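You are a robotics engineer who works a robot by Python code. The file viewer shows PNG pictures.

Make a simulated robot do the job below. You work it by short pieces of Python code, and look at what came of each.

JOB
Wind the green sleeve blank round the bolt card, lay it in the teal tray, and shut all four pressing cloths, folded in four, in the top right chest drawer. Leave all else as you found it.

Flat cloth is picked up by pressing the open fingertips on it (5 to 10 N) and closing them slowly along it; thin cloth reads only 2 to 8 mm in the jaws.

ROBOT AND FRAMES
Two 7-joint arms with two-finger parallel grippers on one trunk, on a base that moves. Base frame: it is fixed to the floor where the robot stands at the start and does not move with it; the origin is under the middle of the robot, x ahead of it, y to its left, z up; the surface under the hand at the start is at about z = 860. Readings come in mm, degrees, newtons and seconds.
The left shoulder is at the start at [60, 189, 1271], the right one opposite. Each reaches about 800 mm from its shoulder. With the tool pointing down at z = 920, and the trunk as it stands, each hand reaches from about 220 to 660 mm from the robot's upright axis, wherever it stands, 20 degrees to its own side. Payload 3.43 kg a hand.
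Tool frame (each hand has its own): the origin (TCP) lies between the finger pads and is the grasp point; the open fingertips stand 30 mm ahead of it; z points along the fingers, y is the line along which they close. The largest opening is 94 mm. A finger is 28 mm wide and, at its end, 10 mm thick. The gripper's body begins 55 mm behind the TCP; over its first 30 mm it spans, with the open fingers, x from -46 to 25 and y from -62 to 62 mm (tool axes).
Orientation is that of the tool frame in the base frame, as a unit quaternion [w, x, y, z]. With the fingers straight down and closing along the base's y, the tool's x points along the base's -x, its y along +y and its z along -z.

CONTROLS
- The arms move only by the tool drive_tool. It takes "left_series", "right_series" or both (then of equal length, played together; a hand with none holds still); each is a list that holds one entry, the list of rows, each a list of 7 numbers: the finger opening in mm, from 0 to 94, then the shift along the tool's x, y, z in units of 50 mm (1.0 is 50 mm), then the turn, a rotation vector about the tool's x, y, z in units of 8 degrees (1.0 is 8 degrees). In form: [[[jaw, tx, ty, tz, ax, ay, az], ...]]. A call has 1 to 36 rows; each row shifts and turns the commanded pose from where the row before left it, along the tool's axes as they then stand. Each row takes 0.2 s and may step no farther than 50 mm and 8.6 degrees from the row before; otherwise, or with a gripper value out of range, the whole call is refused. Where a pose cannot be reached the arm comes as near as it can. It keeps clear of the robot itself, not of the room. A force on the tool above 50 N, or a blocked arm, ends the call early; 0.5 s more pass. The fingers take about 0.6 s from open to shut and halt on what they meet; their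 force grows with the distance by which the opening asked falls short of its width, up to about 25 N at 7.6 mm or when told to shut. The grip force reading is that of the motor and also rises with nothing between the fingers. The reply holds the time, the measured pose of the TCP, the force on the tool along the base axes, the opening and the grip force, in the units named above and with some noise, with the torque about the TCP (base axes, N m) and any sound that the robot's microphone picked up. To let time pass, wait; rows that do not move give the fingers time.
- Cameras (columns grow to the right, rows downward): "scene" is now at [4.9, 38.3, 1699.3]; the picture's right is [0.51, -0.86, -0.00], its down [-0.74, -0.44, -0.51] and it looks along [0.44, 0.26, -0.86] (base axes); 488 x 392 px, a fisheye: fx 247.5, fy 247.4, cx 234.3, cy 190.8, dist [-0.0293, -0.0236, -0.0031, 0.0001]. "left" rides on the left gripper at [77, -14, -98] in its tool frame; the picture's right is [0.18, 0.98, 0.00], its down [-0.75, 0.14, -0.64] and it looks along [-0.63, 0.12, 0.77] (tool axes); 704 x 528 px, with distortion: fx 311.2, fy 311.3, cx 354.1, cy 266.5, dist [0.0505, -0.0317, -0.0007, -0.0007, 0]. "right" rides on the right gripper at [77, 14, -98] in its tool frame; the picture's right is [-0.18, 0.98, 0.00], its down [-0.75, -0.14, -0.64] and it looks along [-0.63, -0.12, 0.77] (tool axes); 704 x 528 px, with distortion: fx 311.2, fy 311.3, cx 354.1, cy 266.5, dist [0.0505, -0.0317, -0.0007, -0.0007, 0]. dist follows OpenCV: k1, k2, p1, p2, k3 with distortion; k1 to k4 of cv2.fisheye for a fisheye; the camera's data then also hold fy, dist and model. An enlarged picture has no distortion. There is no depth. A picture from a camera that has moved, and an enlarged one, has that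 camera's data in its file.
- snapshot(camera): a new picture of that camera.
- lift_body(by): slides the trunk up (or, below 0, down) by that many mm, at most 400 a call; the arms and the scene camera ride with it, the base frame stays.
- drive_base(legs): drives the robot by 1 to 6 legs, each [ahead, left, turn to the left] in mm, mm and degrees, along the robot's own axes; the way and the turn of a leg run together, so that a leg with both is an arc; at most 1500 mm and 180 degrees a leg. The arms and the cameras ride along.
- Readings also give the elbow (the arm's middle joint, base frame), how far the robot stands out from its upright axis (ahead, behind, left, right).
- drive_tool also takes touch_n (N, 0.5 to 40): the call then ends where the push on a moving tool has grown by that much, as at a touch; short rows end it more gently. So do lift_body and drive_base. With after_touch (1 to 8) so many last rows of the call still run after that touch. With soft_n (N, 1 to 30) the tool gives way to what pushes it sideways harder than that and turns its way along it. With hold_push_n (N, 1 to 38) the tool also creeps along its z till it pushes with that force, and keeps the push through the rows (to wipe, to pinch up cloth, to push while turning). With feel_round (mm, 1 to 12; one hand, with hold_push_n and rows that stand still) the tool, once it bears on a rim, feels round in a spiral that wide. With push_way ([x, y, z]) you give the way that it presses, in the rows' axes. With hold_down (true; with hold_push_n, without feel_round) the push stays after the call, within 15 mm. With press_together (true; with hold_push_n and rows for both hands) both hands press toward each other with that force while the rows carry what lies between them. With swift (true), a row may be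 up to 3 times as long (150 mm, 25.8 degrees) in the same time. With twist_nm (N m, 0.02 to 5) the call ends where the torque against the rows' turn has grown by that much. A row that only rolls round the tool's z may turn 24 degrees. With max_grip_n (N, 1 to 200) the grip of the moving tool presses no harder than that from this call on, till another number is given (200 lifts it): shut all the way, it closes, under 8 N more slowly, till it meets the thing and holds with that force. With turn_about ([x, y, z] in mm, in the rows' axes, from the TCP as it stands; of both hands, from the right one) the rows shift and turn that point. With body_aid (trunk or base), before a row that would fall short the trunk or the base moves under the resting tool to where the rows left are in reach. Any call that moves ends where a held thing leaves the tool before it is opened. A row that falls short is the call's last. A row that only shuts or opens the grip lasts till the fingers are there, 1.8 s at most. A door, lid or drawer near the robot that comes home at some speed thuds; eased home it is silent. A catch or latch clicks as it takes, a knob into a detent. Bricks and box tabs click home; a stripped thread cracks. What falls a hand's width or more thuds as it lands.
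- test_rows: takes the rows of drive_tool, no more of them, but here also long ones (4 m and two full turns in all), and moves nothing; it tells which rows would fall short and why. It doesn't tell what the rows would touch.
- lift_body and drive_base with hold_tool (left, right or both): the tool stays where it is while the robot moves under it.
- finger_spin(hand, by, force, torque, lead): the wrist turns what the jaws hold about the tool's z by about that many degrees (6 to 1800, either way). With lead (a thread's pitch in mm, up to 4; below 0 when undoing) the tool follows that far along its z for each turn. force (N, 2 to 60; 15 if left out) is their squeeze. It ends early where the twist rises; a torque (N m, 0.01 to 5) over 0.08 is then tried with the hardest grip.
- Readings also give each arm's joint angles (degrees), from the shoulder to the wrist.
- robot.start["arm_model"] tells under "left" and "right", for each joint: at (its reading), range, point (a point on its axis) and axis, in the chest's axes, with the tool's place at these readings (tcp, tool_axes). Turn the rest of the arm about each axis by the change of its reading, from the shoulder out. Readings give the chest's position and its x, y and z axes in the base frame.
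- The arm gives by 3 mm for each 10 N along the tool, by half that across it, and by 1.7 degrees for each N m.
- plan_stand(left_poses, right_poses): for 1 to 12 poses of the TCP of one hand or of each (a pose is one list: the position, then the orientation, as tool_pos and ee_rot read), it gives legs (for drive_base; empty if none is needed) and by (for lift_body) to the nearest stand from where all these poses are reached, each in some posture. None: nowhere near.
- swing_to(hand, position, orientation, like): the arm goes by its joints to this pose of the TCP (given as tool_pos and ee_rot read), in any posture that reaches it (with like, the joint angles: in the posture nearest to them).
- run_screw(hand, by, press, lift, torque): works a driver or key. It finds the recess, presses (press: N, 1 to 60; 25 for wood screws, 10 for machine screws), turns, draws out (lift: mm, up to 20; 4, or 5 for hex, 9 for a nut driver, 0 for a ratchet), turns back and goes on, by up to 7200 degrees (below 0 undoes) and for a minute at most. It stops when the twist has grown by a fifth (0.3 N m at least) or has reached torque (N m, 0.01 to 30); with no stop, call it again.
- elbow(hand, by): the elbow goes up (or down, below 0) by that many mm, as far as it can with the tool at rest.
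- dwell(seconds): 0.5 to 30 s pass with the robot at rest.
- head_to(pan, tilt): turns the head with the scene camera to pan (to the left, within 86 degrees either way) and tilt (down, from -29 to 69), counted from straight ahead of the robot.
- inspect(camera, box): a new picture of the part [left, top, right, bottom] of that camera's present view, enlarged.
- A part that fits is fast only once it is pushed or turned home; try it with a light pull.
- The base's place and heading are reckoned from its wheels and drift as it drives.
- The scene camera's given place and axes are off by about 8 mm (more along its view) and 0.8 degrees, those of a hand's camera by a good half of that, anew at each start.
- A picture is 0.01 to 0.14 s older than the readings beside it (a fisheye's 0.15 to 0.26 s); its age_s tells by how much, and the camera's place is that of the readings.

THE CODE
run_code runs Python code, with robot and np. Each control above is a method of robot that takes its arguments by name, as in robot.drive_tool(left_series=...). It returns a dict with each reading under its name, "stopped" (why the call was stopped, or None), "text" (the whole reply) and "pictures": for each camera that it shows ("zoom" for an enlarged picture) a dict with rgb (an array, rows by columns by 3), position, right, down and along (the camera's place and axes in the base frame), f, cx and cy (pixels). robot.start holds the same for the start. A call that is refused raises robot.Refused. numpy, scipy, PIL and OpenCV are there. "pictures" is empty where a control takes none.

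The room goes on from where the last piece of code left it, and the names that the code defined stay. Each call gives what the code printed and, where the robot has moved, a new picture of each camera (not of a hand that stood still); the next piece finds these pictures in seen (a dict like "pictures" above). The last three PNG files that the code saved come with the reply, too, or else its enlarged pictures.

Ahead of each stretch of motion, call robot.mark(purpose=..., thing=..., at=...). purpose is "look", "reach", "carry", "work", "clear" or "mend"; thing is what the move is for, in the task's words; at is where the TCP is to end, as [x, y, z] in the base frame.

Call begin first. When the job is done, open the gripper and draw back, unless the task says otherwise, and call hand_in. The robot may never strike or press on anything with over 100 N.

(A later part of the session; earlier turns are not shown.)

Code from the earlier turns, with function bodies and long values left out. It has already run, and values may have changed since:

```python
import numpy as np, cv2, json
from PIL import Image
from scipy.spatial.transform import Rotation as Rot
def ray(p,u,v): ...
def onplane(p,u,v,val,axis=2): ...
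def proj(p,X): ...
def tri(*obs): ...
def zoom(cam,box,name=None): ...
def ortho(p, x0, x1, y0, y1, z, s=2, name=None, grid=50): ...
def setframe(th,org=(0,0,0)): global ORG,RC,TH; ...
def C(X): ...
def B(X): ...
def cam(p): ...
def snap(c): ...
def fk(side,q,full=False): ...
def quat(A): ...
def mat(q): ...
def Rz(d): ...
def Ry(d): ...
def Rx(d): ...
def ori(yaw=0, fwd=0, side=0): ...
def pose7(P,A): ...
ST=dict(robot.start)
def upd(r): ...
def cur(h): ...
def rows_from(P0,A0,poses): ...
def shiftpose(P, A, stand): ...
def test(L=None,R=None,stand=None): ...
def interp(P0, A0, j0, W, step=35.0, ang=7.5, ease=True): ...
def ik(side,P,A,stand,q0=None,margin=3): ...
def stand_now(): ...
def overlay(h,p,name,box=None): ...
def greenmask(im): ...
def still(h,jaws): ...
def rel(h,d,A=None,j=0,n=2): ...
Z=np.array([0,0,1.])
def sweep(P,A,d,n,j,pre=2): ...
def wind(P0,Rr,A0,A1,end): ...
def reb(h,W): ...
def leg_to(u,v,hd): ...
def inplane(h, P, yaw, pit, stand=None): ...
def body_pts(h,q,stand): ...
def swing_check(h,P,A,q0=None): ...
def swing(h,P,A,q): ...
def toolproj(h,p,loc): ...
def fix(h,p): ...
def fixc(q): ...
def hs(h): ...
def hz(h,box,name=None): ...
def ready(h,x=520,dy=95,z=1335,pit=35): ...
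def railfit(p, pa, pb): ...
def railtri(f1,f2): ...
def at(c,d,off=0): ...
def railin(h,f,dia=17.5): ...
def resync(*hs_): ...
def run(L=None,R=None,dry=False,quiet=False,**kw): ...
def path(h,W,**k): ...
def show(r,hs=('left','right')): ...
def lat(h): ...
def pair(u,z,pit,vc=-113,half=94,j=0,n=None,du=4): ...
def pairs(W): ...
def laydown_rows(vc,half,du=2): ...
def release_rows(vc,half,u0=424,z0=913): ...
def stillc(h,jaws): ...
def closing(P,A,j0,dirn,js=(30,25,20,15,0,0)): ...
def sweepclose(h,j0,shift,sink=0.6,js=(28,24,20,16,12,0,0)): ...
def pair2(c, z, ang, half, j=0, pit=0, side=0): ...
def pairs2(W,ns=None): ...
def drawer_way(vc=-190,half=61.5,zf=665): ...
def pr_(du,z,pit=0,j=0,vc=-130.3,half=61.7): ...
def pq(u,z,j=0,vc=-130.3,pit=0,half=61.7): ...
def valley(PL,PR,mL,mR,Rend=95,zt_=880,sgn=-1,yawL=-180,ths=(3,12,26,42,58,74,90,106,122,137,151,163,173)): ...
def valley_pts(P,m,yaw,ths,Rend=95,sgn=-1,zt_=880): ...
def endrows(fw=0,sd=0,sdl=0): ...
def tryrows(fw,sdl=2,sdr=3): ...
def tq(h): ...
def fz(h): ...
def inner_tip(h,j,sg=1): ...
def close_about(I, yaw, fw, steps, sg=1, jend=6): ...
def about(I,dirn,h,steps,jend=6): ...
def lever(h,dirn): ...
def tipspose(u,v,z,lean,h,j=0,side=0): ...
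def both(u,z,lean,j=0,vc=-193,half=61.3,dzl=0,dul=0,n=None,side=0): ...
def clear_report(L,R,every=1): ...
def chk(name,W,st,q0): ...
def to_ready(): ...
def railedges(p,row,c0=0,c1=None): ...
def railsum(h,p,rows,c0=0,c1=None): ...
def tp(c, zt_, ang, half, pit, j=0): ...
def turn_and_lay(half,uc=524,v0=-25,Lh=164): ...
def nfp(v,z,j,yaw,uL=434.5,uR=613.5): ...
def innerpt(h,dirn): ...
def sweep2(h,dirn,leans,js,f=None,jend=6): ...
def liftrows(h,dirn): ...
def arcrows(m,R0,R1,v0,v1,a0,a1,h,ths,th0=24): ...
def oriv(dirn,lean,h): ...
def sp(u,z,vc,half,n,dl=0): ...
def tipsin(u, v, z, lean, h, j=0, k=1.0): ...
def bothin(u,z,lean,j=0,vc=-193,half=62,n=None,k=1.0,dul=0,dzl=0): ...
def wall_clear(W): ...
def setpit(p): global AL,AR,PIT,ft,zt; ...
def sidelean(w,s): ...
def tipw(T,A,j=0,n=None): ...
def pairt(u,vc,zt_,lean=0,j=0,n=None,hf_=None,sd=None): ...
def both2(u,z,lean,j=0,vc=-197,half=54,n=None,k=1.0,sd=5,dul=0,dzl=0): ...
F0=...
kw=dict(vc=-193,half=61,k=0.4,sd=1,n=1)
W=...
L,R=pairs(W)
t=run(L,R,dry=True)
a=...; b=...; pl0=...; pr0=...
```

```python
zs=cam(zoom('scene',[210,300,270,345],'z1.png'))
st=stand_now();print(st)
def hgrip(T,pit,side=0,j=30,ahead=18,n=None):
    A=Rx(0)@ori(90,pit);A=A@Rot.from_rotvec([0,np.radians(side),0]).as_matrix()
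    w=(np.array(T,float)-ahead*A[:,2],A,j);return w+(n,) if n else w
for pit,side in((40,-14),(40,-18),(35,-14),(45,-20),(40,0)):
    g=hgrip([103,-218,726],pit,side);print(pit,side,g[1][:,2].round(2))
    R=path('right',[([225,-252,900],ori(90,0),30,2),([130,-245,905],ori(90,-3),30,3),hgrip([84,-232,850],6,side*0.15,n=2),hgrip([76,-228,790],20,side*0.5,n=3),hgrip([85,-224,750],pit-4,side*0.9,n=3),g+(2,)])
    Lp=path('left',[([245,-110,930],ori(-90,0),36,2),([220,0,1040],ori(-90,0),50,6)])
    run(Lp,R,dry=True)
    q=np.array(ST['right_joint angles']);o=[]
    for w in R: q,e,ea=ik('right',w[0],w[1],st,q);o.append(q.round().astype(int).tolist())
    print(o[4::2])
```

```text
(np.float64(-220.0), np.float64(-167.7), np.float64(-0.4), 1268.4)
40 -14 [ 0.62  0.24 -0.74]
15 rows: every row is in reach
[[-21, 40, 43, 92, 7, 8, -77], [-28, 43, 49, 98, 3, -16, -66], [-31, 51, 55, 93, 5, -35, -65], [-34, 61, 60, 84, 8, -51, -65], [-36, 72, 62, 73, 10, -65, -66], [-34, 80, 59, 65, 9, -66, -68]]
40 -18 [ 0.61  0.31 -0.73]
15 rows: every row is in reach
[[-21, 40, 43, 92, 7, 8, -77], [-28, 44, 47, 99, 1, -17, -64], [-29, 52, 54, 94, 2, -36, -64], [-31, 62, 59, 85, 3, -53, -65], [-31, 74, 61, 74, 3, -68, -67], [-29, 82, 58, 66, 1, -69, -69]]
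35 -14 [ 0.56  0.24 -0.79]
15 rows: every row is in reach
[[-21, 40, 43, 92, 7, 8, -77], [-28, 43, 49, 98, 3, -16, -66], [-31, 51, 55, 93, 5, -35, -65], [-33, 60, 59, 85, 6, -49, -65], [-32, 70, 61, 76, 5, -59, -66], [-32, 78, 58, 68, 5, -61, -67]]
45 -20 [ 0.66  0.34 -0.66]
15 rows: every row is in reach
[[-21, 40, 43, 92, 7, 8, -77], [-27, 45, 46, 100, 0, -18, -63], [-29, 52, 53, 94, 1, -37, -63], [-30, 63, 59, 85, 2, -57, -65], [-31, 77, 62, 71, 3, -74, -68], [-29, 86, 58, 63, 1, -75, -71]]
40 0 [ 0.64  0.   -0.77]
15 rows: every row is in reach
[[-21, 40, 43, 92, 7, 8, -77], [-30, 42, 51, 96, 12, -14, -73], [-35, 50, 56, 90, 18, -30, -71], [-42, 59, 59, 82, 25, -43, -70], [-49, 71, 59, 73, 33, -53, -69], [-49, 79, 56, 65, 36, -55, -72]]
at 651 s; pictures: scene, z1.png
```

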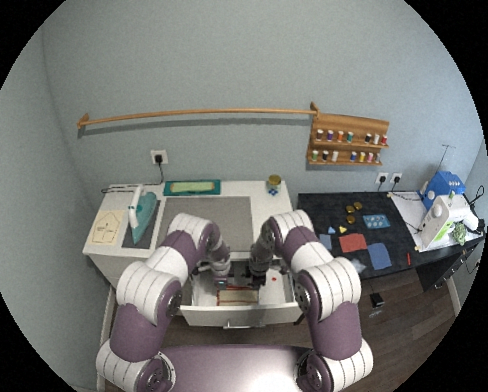

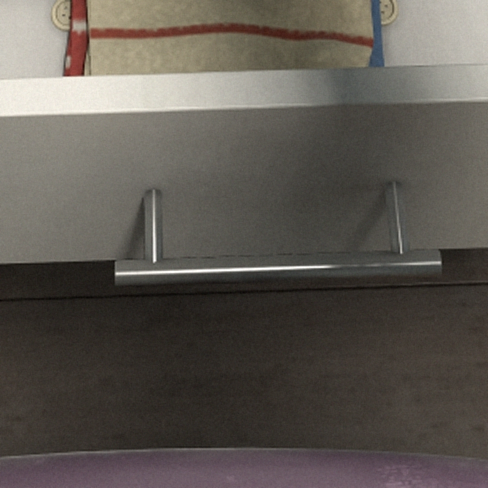

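```python
print('bar',onplane(zs,115,273,726).round(),onplane(zs,441,263,726).round(),'panel top front',onplane(zs,250,108,837).round(),onplane(zs,250,70,837).round())
def gpts(P,A,j):
    pts=[]
    for zz,yy,x0,x1 in((30,j/2+10,-14,14),(0,j/2+14,-14,14),(-50,j/2+24,-14,14),(-55,62,-46,25),(-85,62,-46,25),(-135,58,-46,28),(-140,46,-46,46),(-205,50,-50,50),(-260,50,-50,50)):
        pts+=[[x,y,zz] for x in(x0,x1) for y in(-yy,yy)]
    pts=np.array(pts).reshape(-1,4,3)
    pts=np.concatenate([pts[:-1]*(1-s)+pts[1:]*s for s in np.linspace(0,1,8)]).reshape(-1,3)
    pts=np.vstack([pts,[[x,y,zz] for x in(60,100) for y in(-38,38) for zz in(-72,-125)]])
    return P+pts@A.T
def boxd(X,u0,u1,z0,z1): return np.min(np.hypot(np.maximum(np.maximum(u0-X[:,0],X[:,0]-u1),0),np.maximum(np.maximum(z0-X[:,2],X[:,2]-z1),0))).round(1)
pit,side=40,-14
g=hgrip([103,-214,726],pit,side,j=28,ahead=20)
Wr=[([225,-252,900],ori(90,0),30,2),([130,-245,905],ori(90,-3),30,3),hgrip([80,-232,858],6,side*0.15,n=2),hgrip([72,-228,800],20,side*0.5,n=3),hgrip([82,-221,752],pit-3,side*0.9,j=28,ahead=20,n=3),g+(2,)]
R=path('right',Wr)
print([boxd(gpts(*w),138,158,640,837) for w in R])
e=(g[0]+np.array([231,0,0]),g[1],10);print('end: top',boxd(gpts(*e),350,900,840,875),'face',boxd(gpts(*e),369,900,0,840))
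print(test(None,[w for w in Wr[:-1]]+[g,e],None))
```

```text
bar [  97. -126.  726.] [ 102. -295.  726.] panel top front [ 137. -195.  837.] [ 155. -195.  837.]
[np.float64(55.0), np.float64(53.4), np.float64(36.5), np.float64(37.3), np.float64(36.7), np.float64(25.2), np.float64(33.7), np.float64(33.7), np.float64(35.7), np.float64(37.9), np.float64(34.6), np.float64(31.7), np.float64(29.1), np.float64(18.6), np.float64(8.2)]
end: top 23.6 face 15.1
every row is in reach
at 651 s; pictures: scene
```

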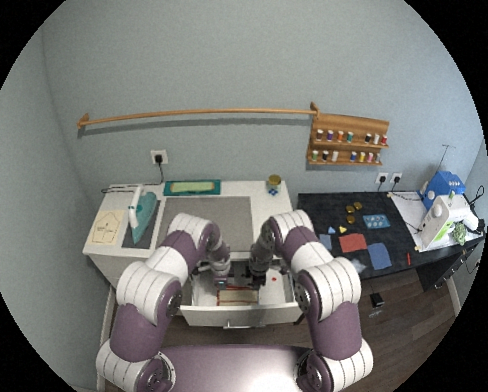

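```python
robot.mark(purpose='reach',thing='top right chest drawer (handle)',at=list(B(g[0])))
R=path('right',Wr[:-1])
Lp=path('left',[([245,-112,925],ori(-90,0),36,2),([225,-10,1030],ori(-90,0),50,6),([215,20,1060],ori(-90,0),60,3)])
t=run(Lp,R,dry=True)
if 'every row' in t:
    r=run(Lp,R)
    pr1=hs('right');zr=hz('right',[240,20,520,260],'r.png')
```

```text
13 rows: every row is in reach
t 654.3 stopped: None
left P [ 216.3   20.7 1059.2] z [ 0.  0. -1.] w 59.8 gf 0.1 F [0.2 0.2 0.3] q [  0  28  20 104  -1  28 -90]
right P [  69.7 -225.2  767.7] z [ 0.58  0.22 -0.78] w 29.8 gf 0.1 F [-1.  -2.6  0.1] q [-39  61  84  56  14 -58 -66]
at 654 s; pictures: scene, right, left, r.png
```

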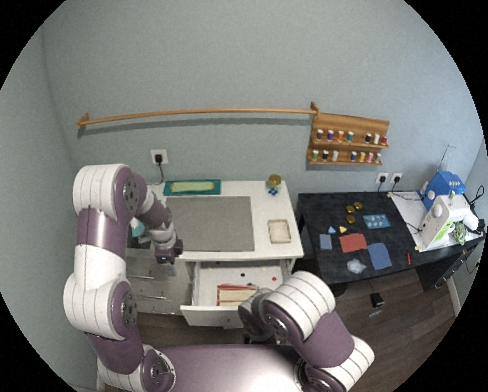

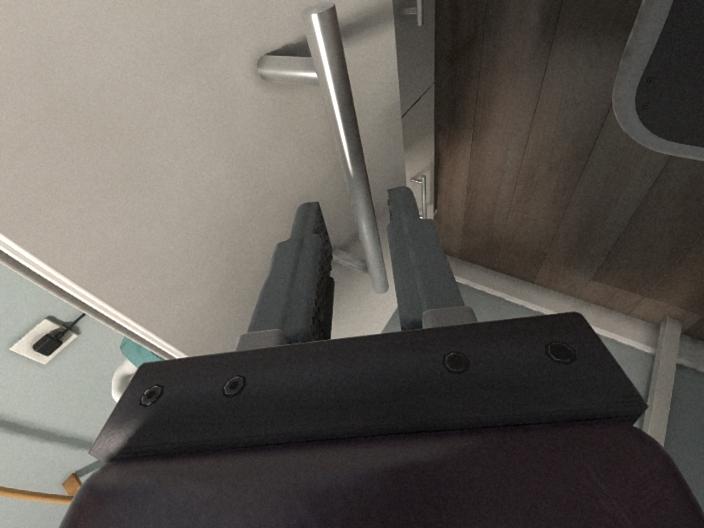

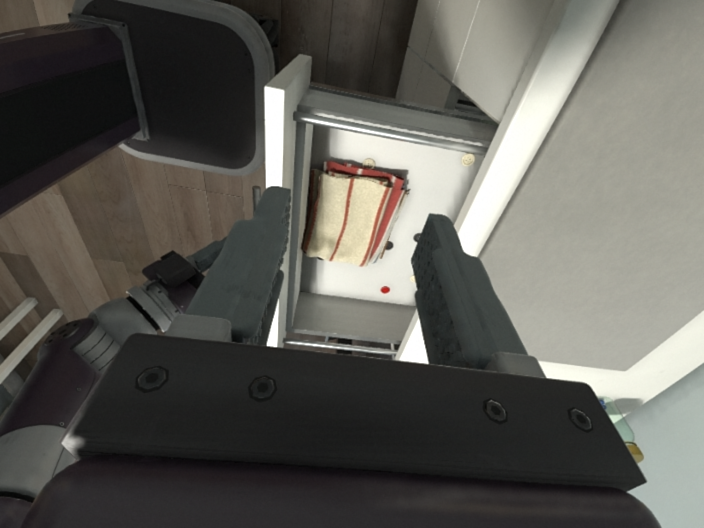

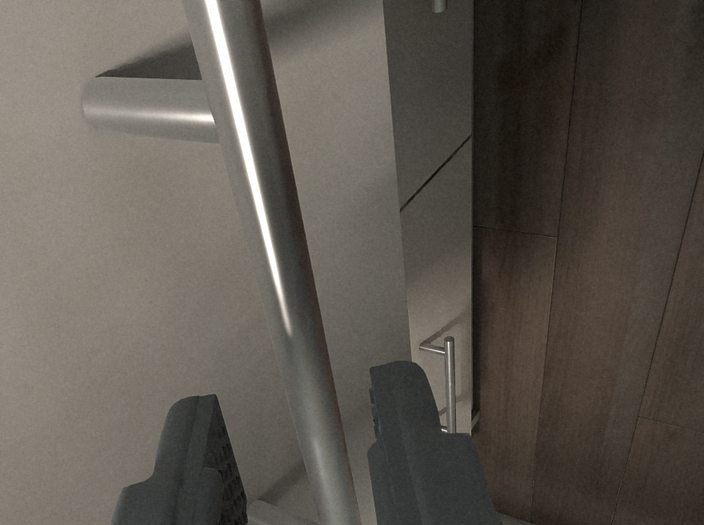

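```python
print('right end',tri((pr1,320,8),(zs,441,263)),'left end',tri((pr1,381,289),(zs,115,273)))
for e in(((224,160),(290,150)),((281,370),(329,360)),((307,480),(349,472))):
    o,a_,hh=railfit(zr,*e);print('u at z726',round(o[0]+(726-o[1])/np.tan(a_),1),'dia',round(2*np.sin(hh)*abs((726-o[1])/np.sin(a_)),1),np.degrees(a_).round(1))
print(onplane(zr,305,365,726).round(1))
```

```text
right end (array([  99.1, -292.9,  729.3]), [2.5, 2.5]) left end (array([  95.6, -126.5,  729.7]), [0.1, 0.1])
u at z726 100.6 dia 12.1 -48.2
u at z726 99.8 dia 11.5 -48.5
u at z726 100.0 dia 11.9 -48.4
[  99.8 -215.6  726. ]
at 654 s; pictures: none, as the robot has not moved
```

```python
g=hgrip([99.3,-215,727],pit,side,j=28,ahead=19)
robot.mark(purpose='reach',thing='top right chest drawer (handle)',at=list(B(g[0])))
R=path('right',[g+(2,)])
r=run(None,R);F0['right']=fz('right')
if np.linalg.norm(F0['right'])<5:
    r=run(None,[(g[0],g[1],0)],max_grip_n=200);print(fz('right')-F0['right'])
```

```text
t 655.1 stopped: None
right P [  87.  -219.9  741.6] z [ 0.62  0.24 -0.75] w 29.8 gf 0.1 F [-1.3 -3.   0.6] q [-37  73  74  53  12 -61 -68]
t 655.6 stopped: None
right P [  85.9 -219.4  741.4] z [ 0.62  0.24 -0.75] w 11.8 gf 25.1 F [-2.2 -2.6  0.3] q [-37  73  74  53  12 -61 -68]
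[-0.93656526  0.40354121 -0.3       ]
at 656 s; pictures: scene, right
```

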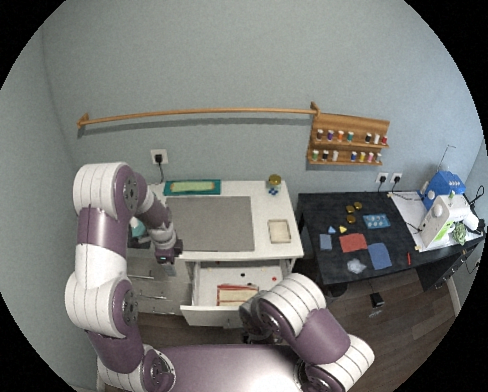

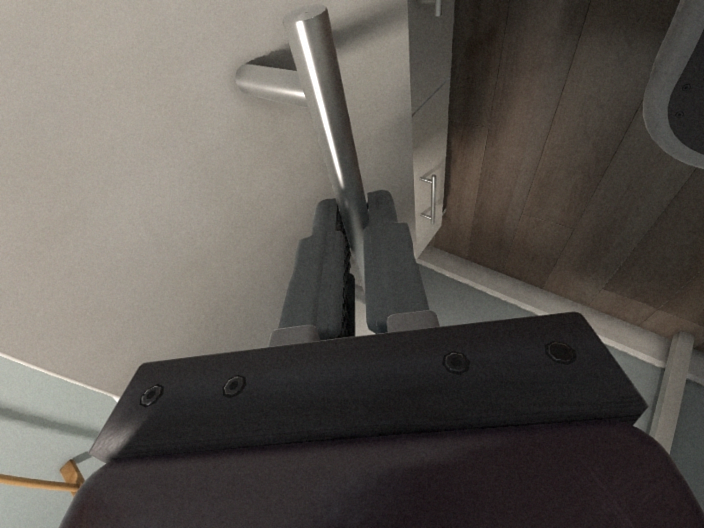

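```python
resync('right');PH,AH=cur('right');dd=np.array([1,0.02,0])
robot.mark(purpose='work',thing='top right chest drawer (shut it)',at=list(B(PH+dd*230)))
ss=np.cumsum([4,8,13,18,20,20,20,20,20,20,18,14,10,6])
R=[(PH+dd*s,AH,0) for s in ss]
t=run(None,R+[(PH+dd*240,AH,0)],dry=True)
if 'every row' in t:
    r=run(None,R,soft_n=9);print(cur('right')[0]-PH,fz('right')-F0['right'])
```

```text
15 rows: every row is in reach
t 658.8 stopped: None
right P [ 290.6 -217.4  743.3] z [ 0.61  0.25 -0.75] w 11.8 gf 24.2 F [-14.6  -5.6   7.9] q [-15  82  48  39  -9 -31 -71]
[204.70675204   2.08462717   1.9       ] [-13.32877697  -2.58528615   7.3       ]
at 659 s; pictures: scene, right
```

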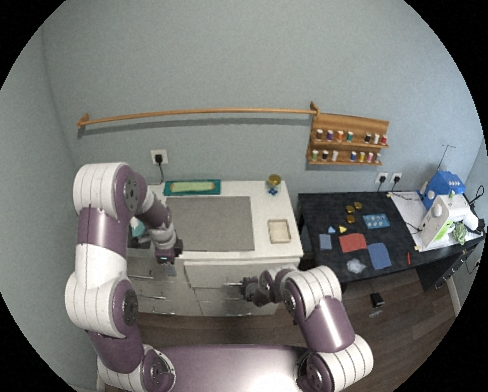

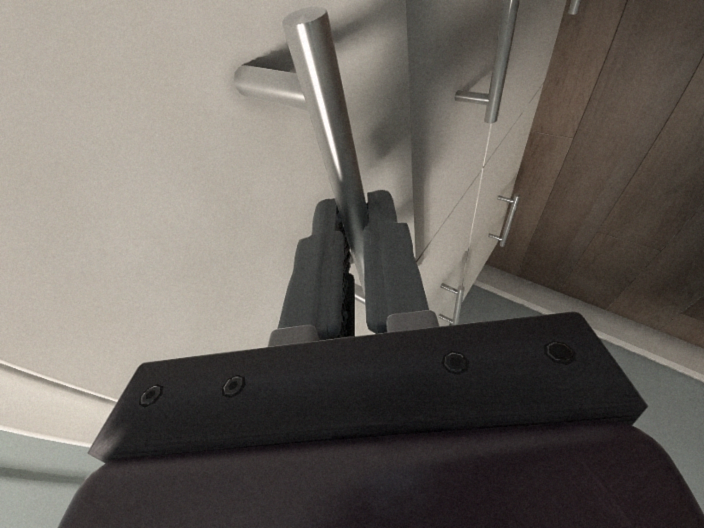

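```python
resync('right');P1,A1=cur('right')
R=[(P1+dd*s-Z*min(1.0,s*0.1),A1,0) for s in np.cumsum([4,4,4,4,3,3,2,2,2,2,2,2])]
r=run(None,R,touch_n=11);print(cur('right')[0]-PH,fz('right')-F0['right'])
```

```text
t 661.0 stopped: stopped in row 9 (right hand): the force on the tool changed by as much as was asked; the commanded pose now lies on the row's line, as far along as the tool got
right P [ 315.4 -216.8  743.5] z [ 0.61  0.24 -0.75] w 11.8 gf 25.2 F [-4.7 -2.   2.9] q [-15  86  44  36 -10 -27 -71]
heard: click
[229.56302061   2.62860557   2.1       ] [-3.45895786  1.04192637  2.3       ]
at 661 s; pictures: scene, right
```

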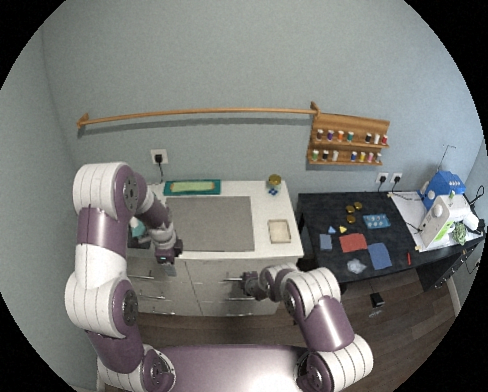

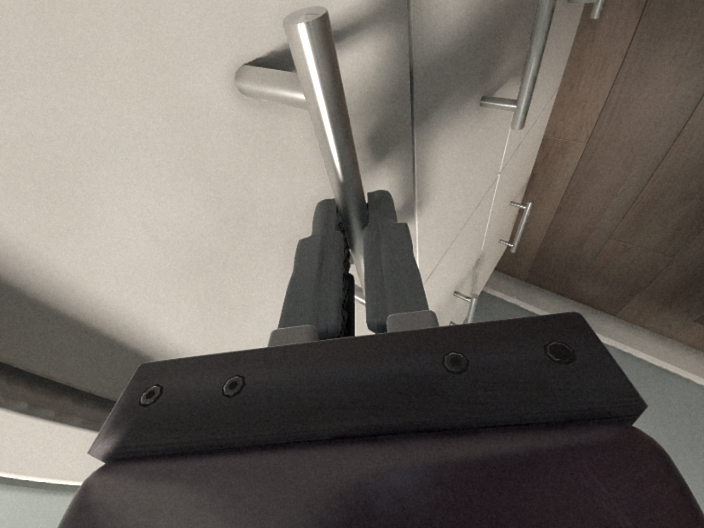

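```python
resync('right');P1,A1=cur('right')
robot.mark(purpose='clear',thing='top right chest drawer (handle)',at=list(B([190,-255,850])))
R=[(P1,A1,22),(P1-A1[:,2]*3,A1,28),(P1-A1[:,2]*22,A1,28),(P1-A1[:,2]*55,A1,36)]
R+=interp(*R[-1],[([190,-255,850],A1@Rot.from_rotvec([0,0,0]).as_matrix(),60,4)])
t=run(None,R,dry=True)
if 'every row' in t:
    r=run(None,R)
    zs=cam(zoom('scene',[100,235,320,335],'z1.png'));z2=cam(zoom('scene',[150,165,240,210],'z2.png'));zr=hz('right',[0,0,704,330],'r.png')
```

```text
8 rows: every row is in reach
t 663.1 stopped: None
right P [ 189.8 -253.9  846.8] z [ 0.62  0.24 -0.75] w 59.8 gf 0.0 F [-1.4 -3.   0. ] q [-14  45  74  70  -6 -50 -76]
at 664 s; pictures: scene, right, z1.png, z2.png, r.png
```

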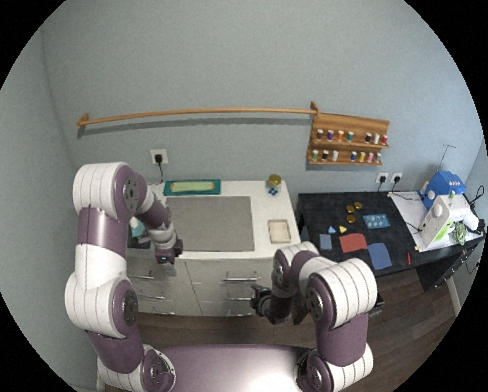

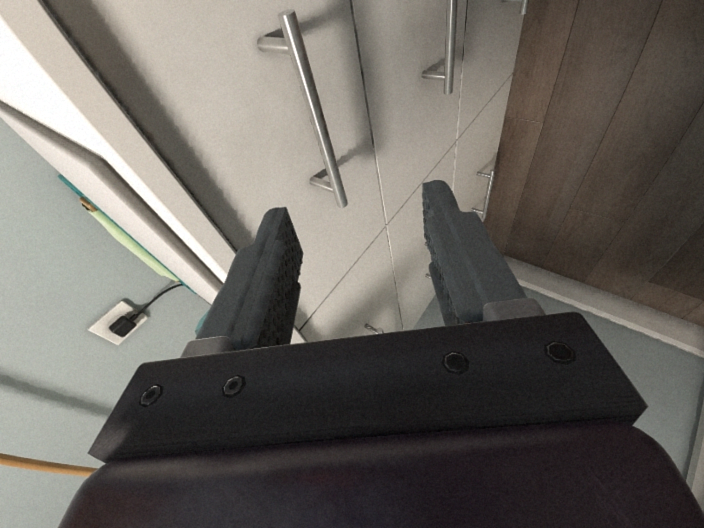

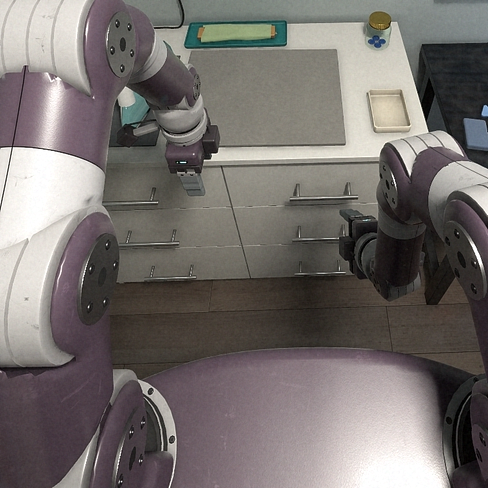

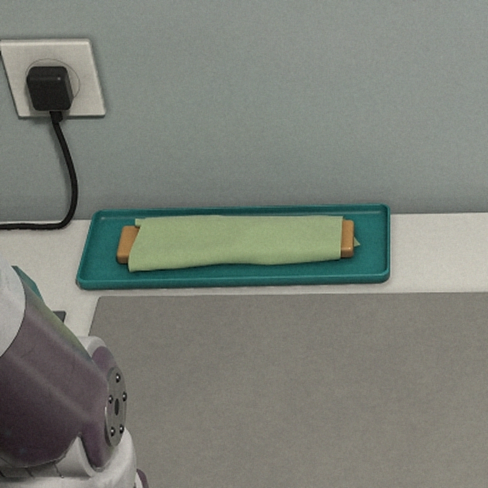

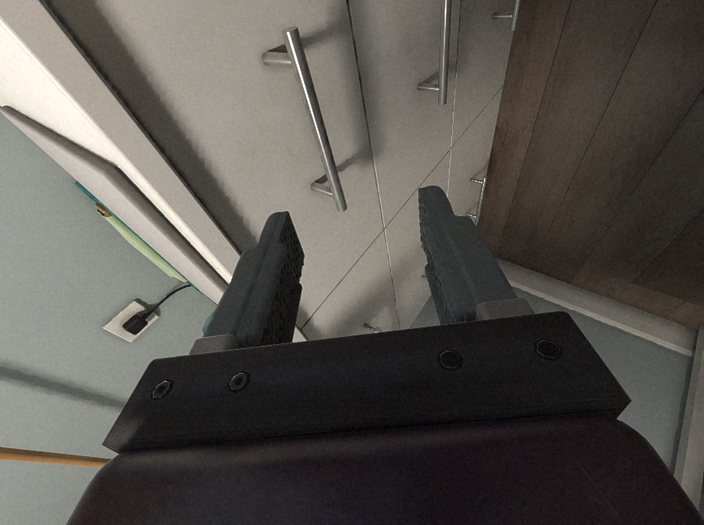

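Request:
hand_in()

```text
Handed in.
```

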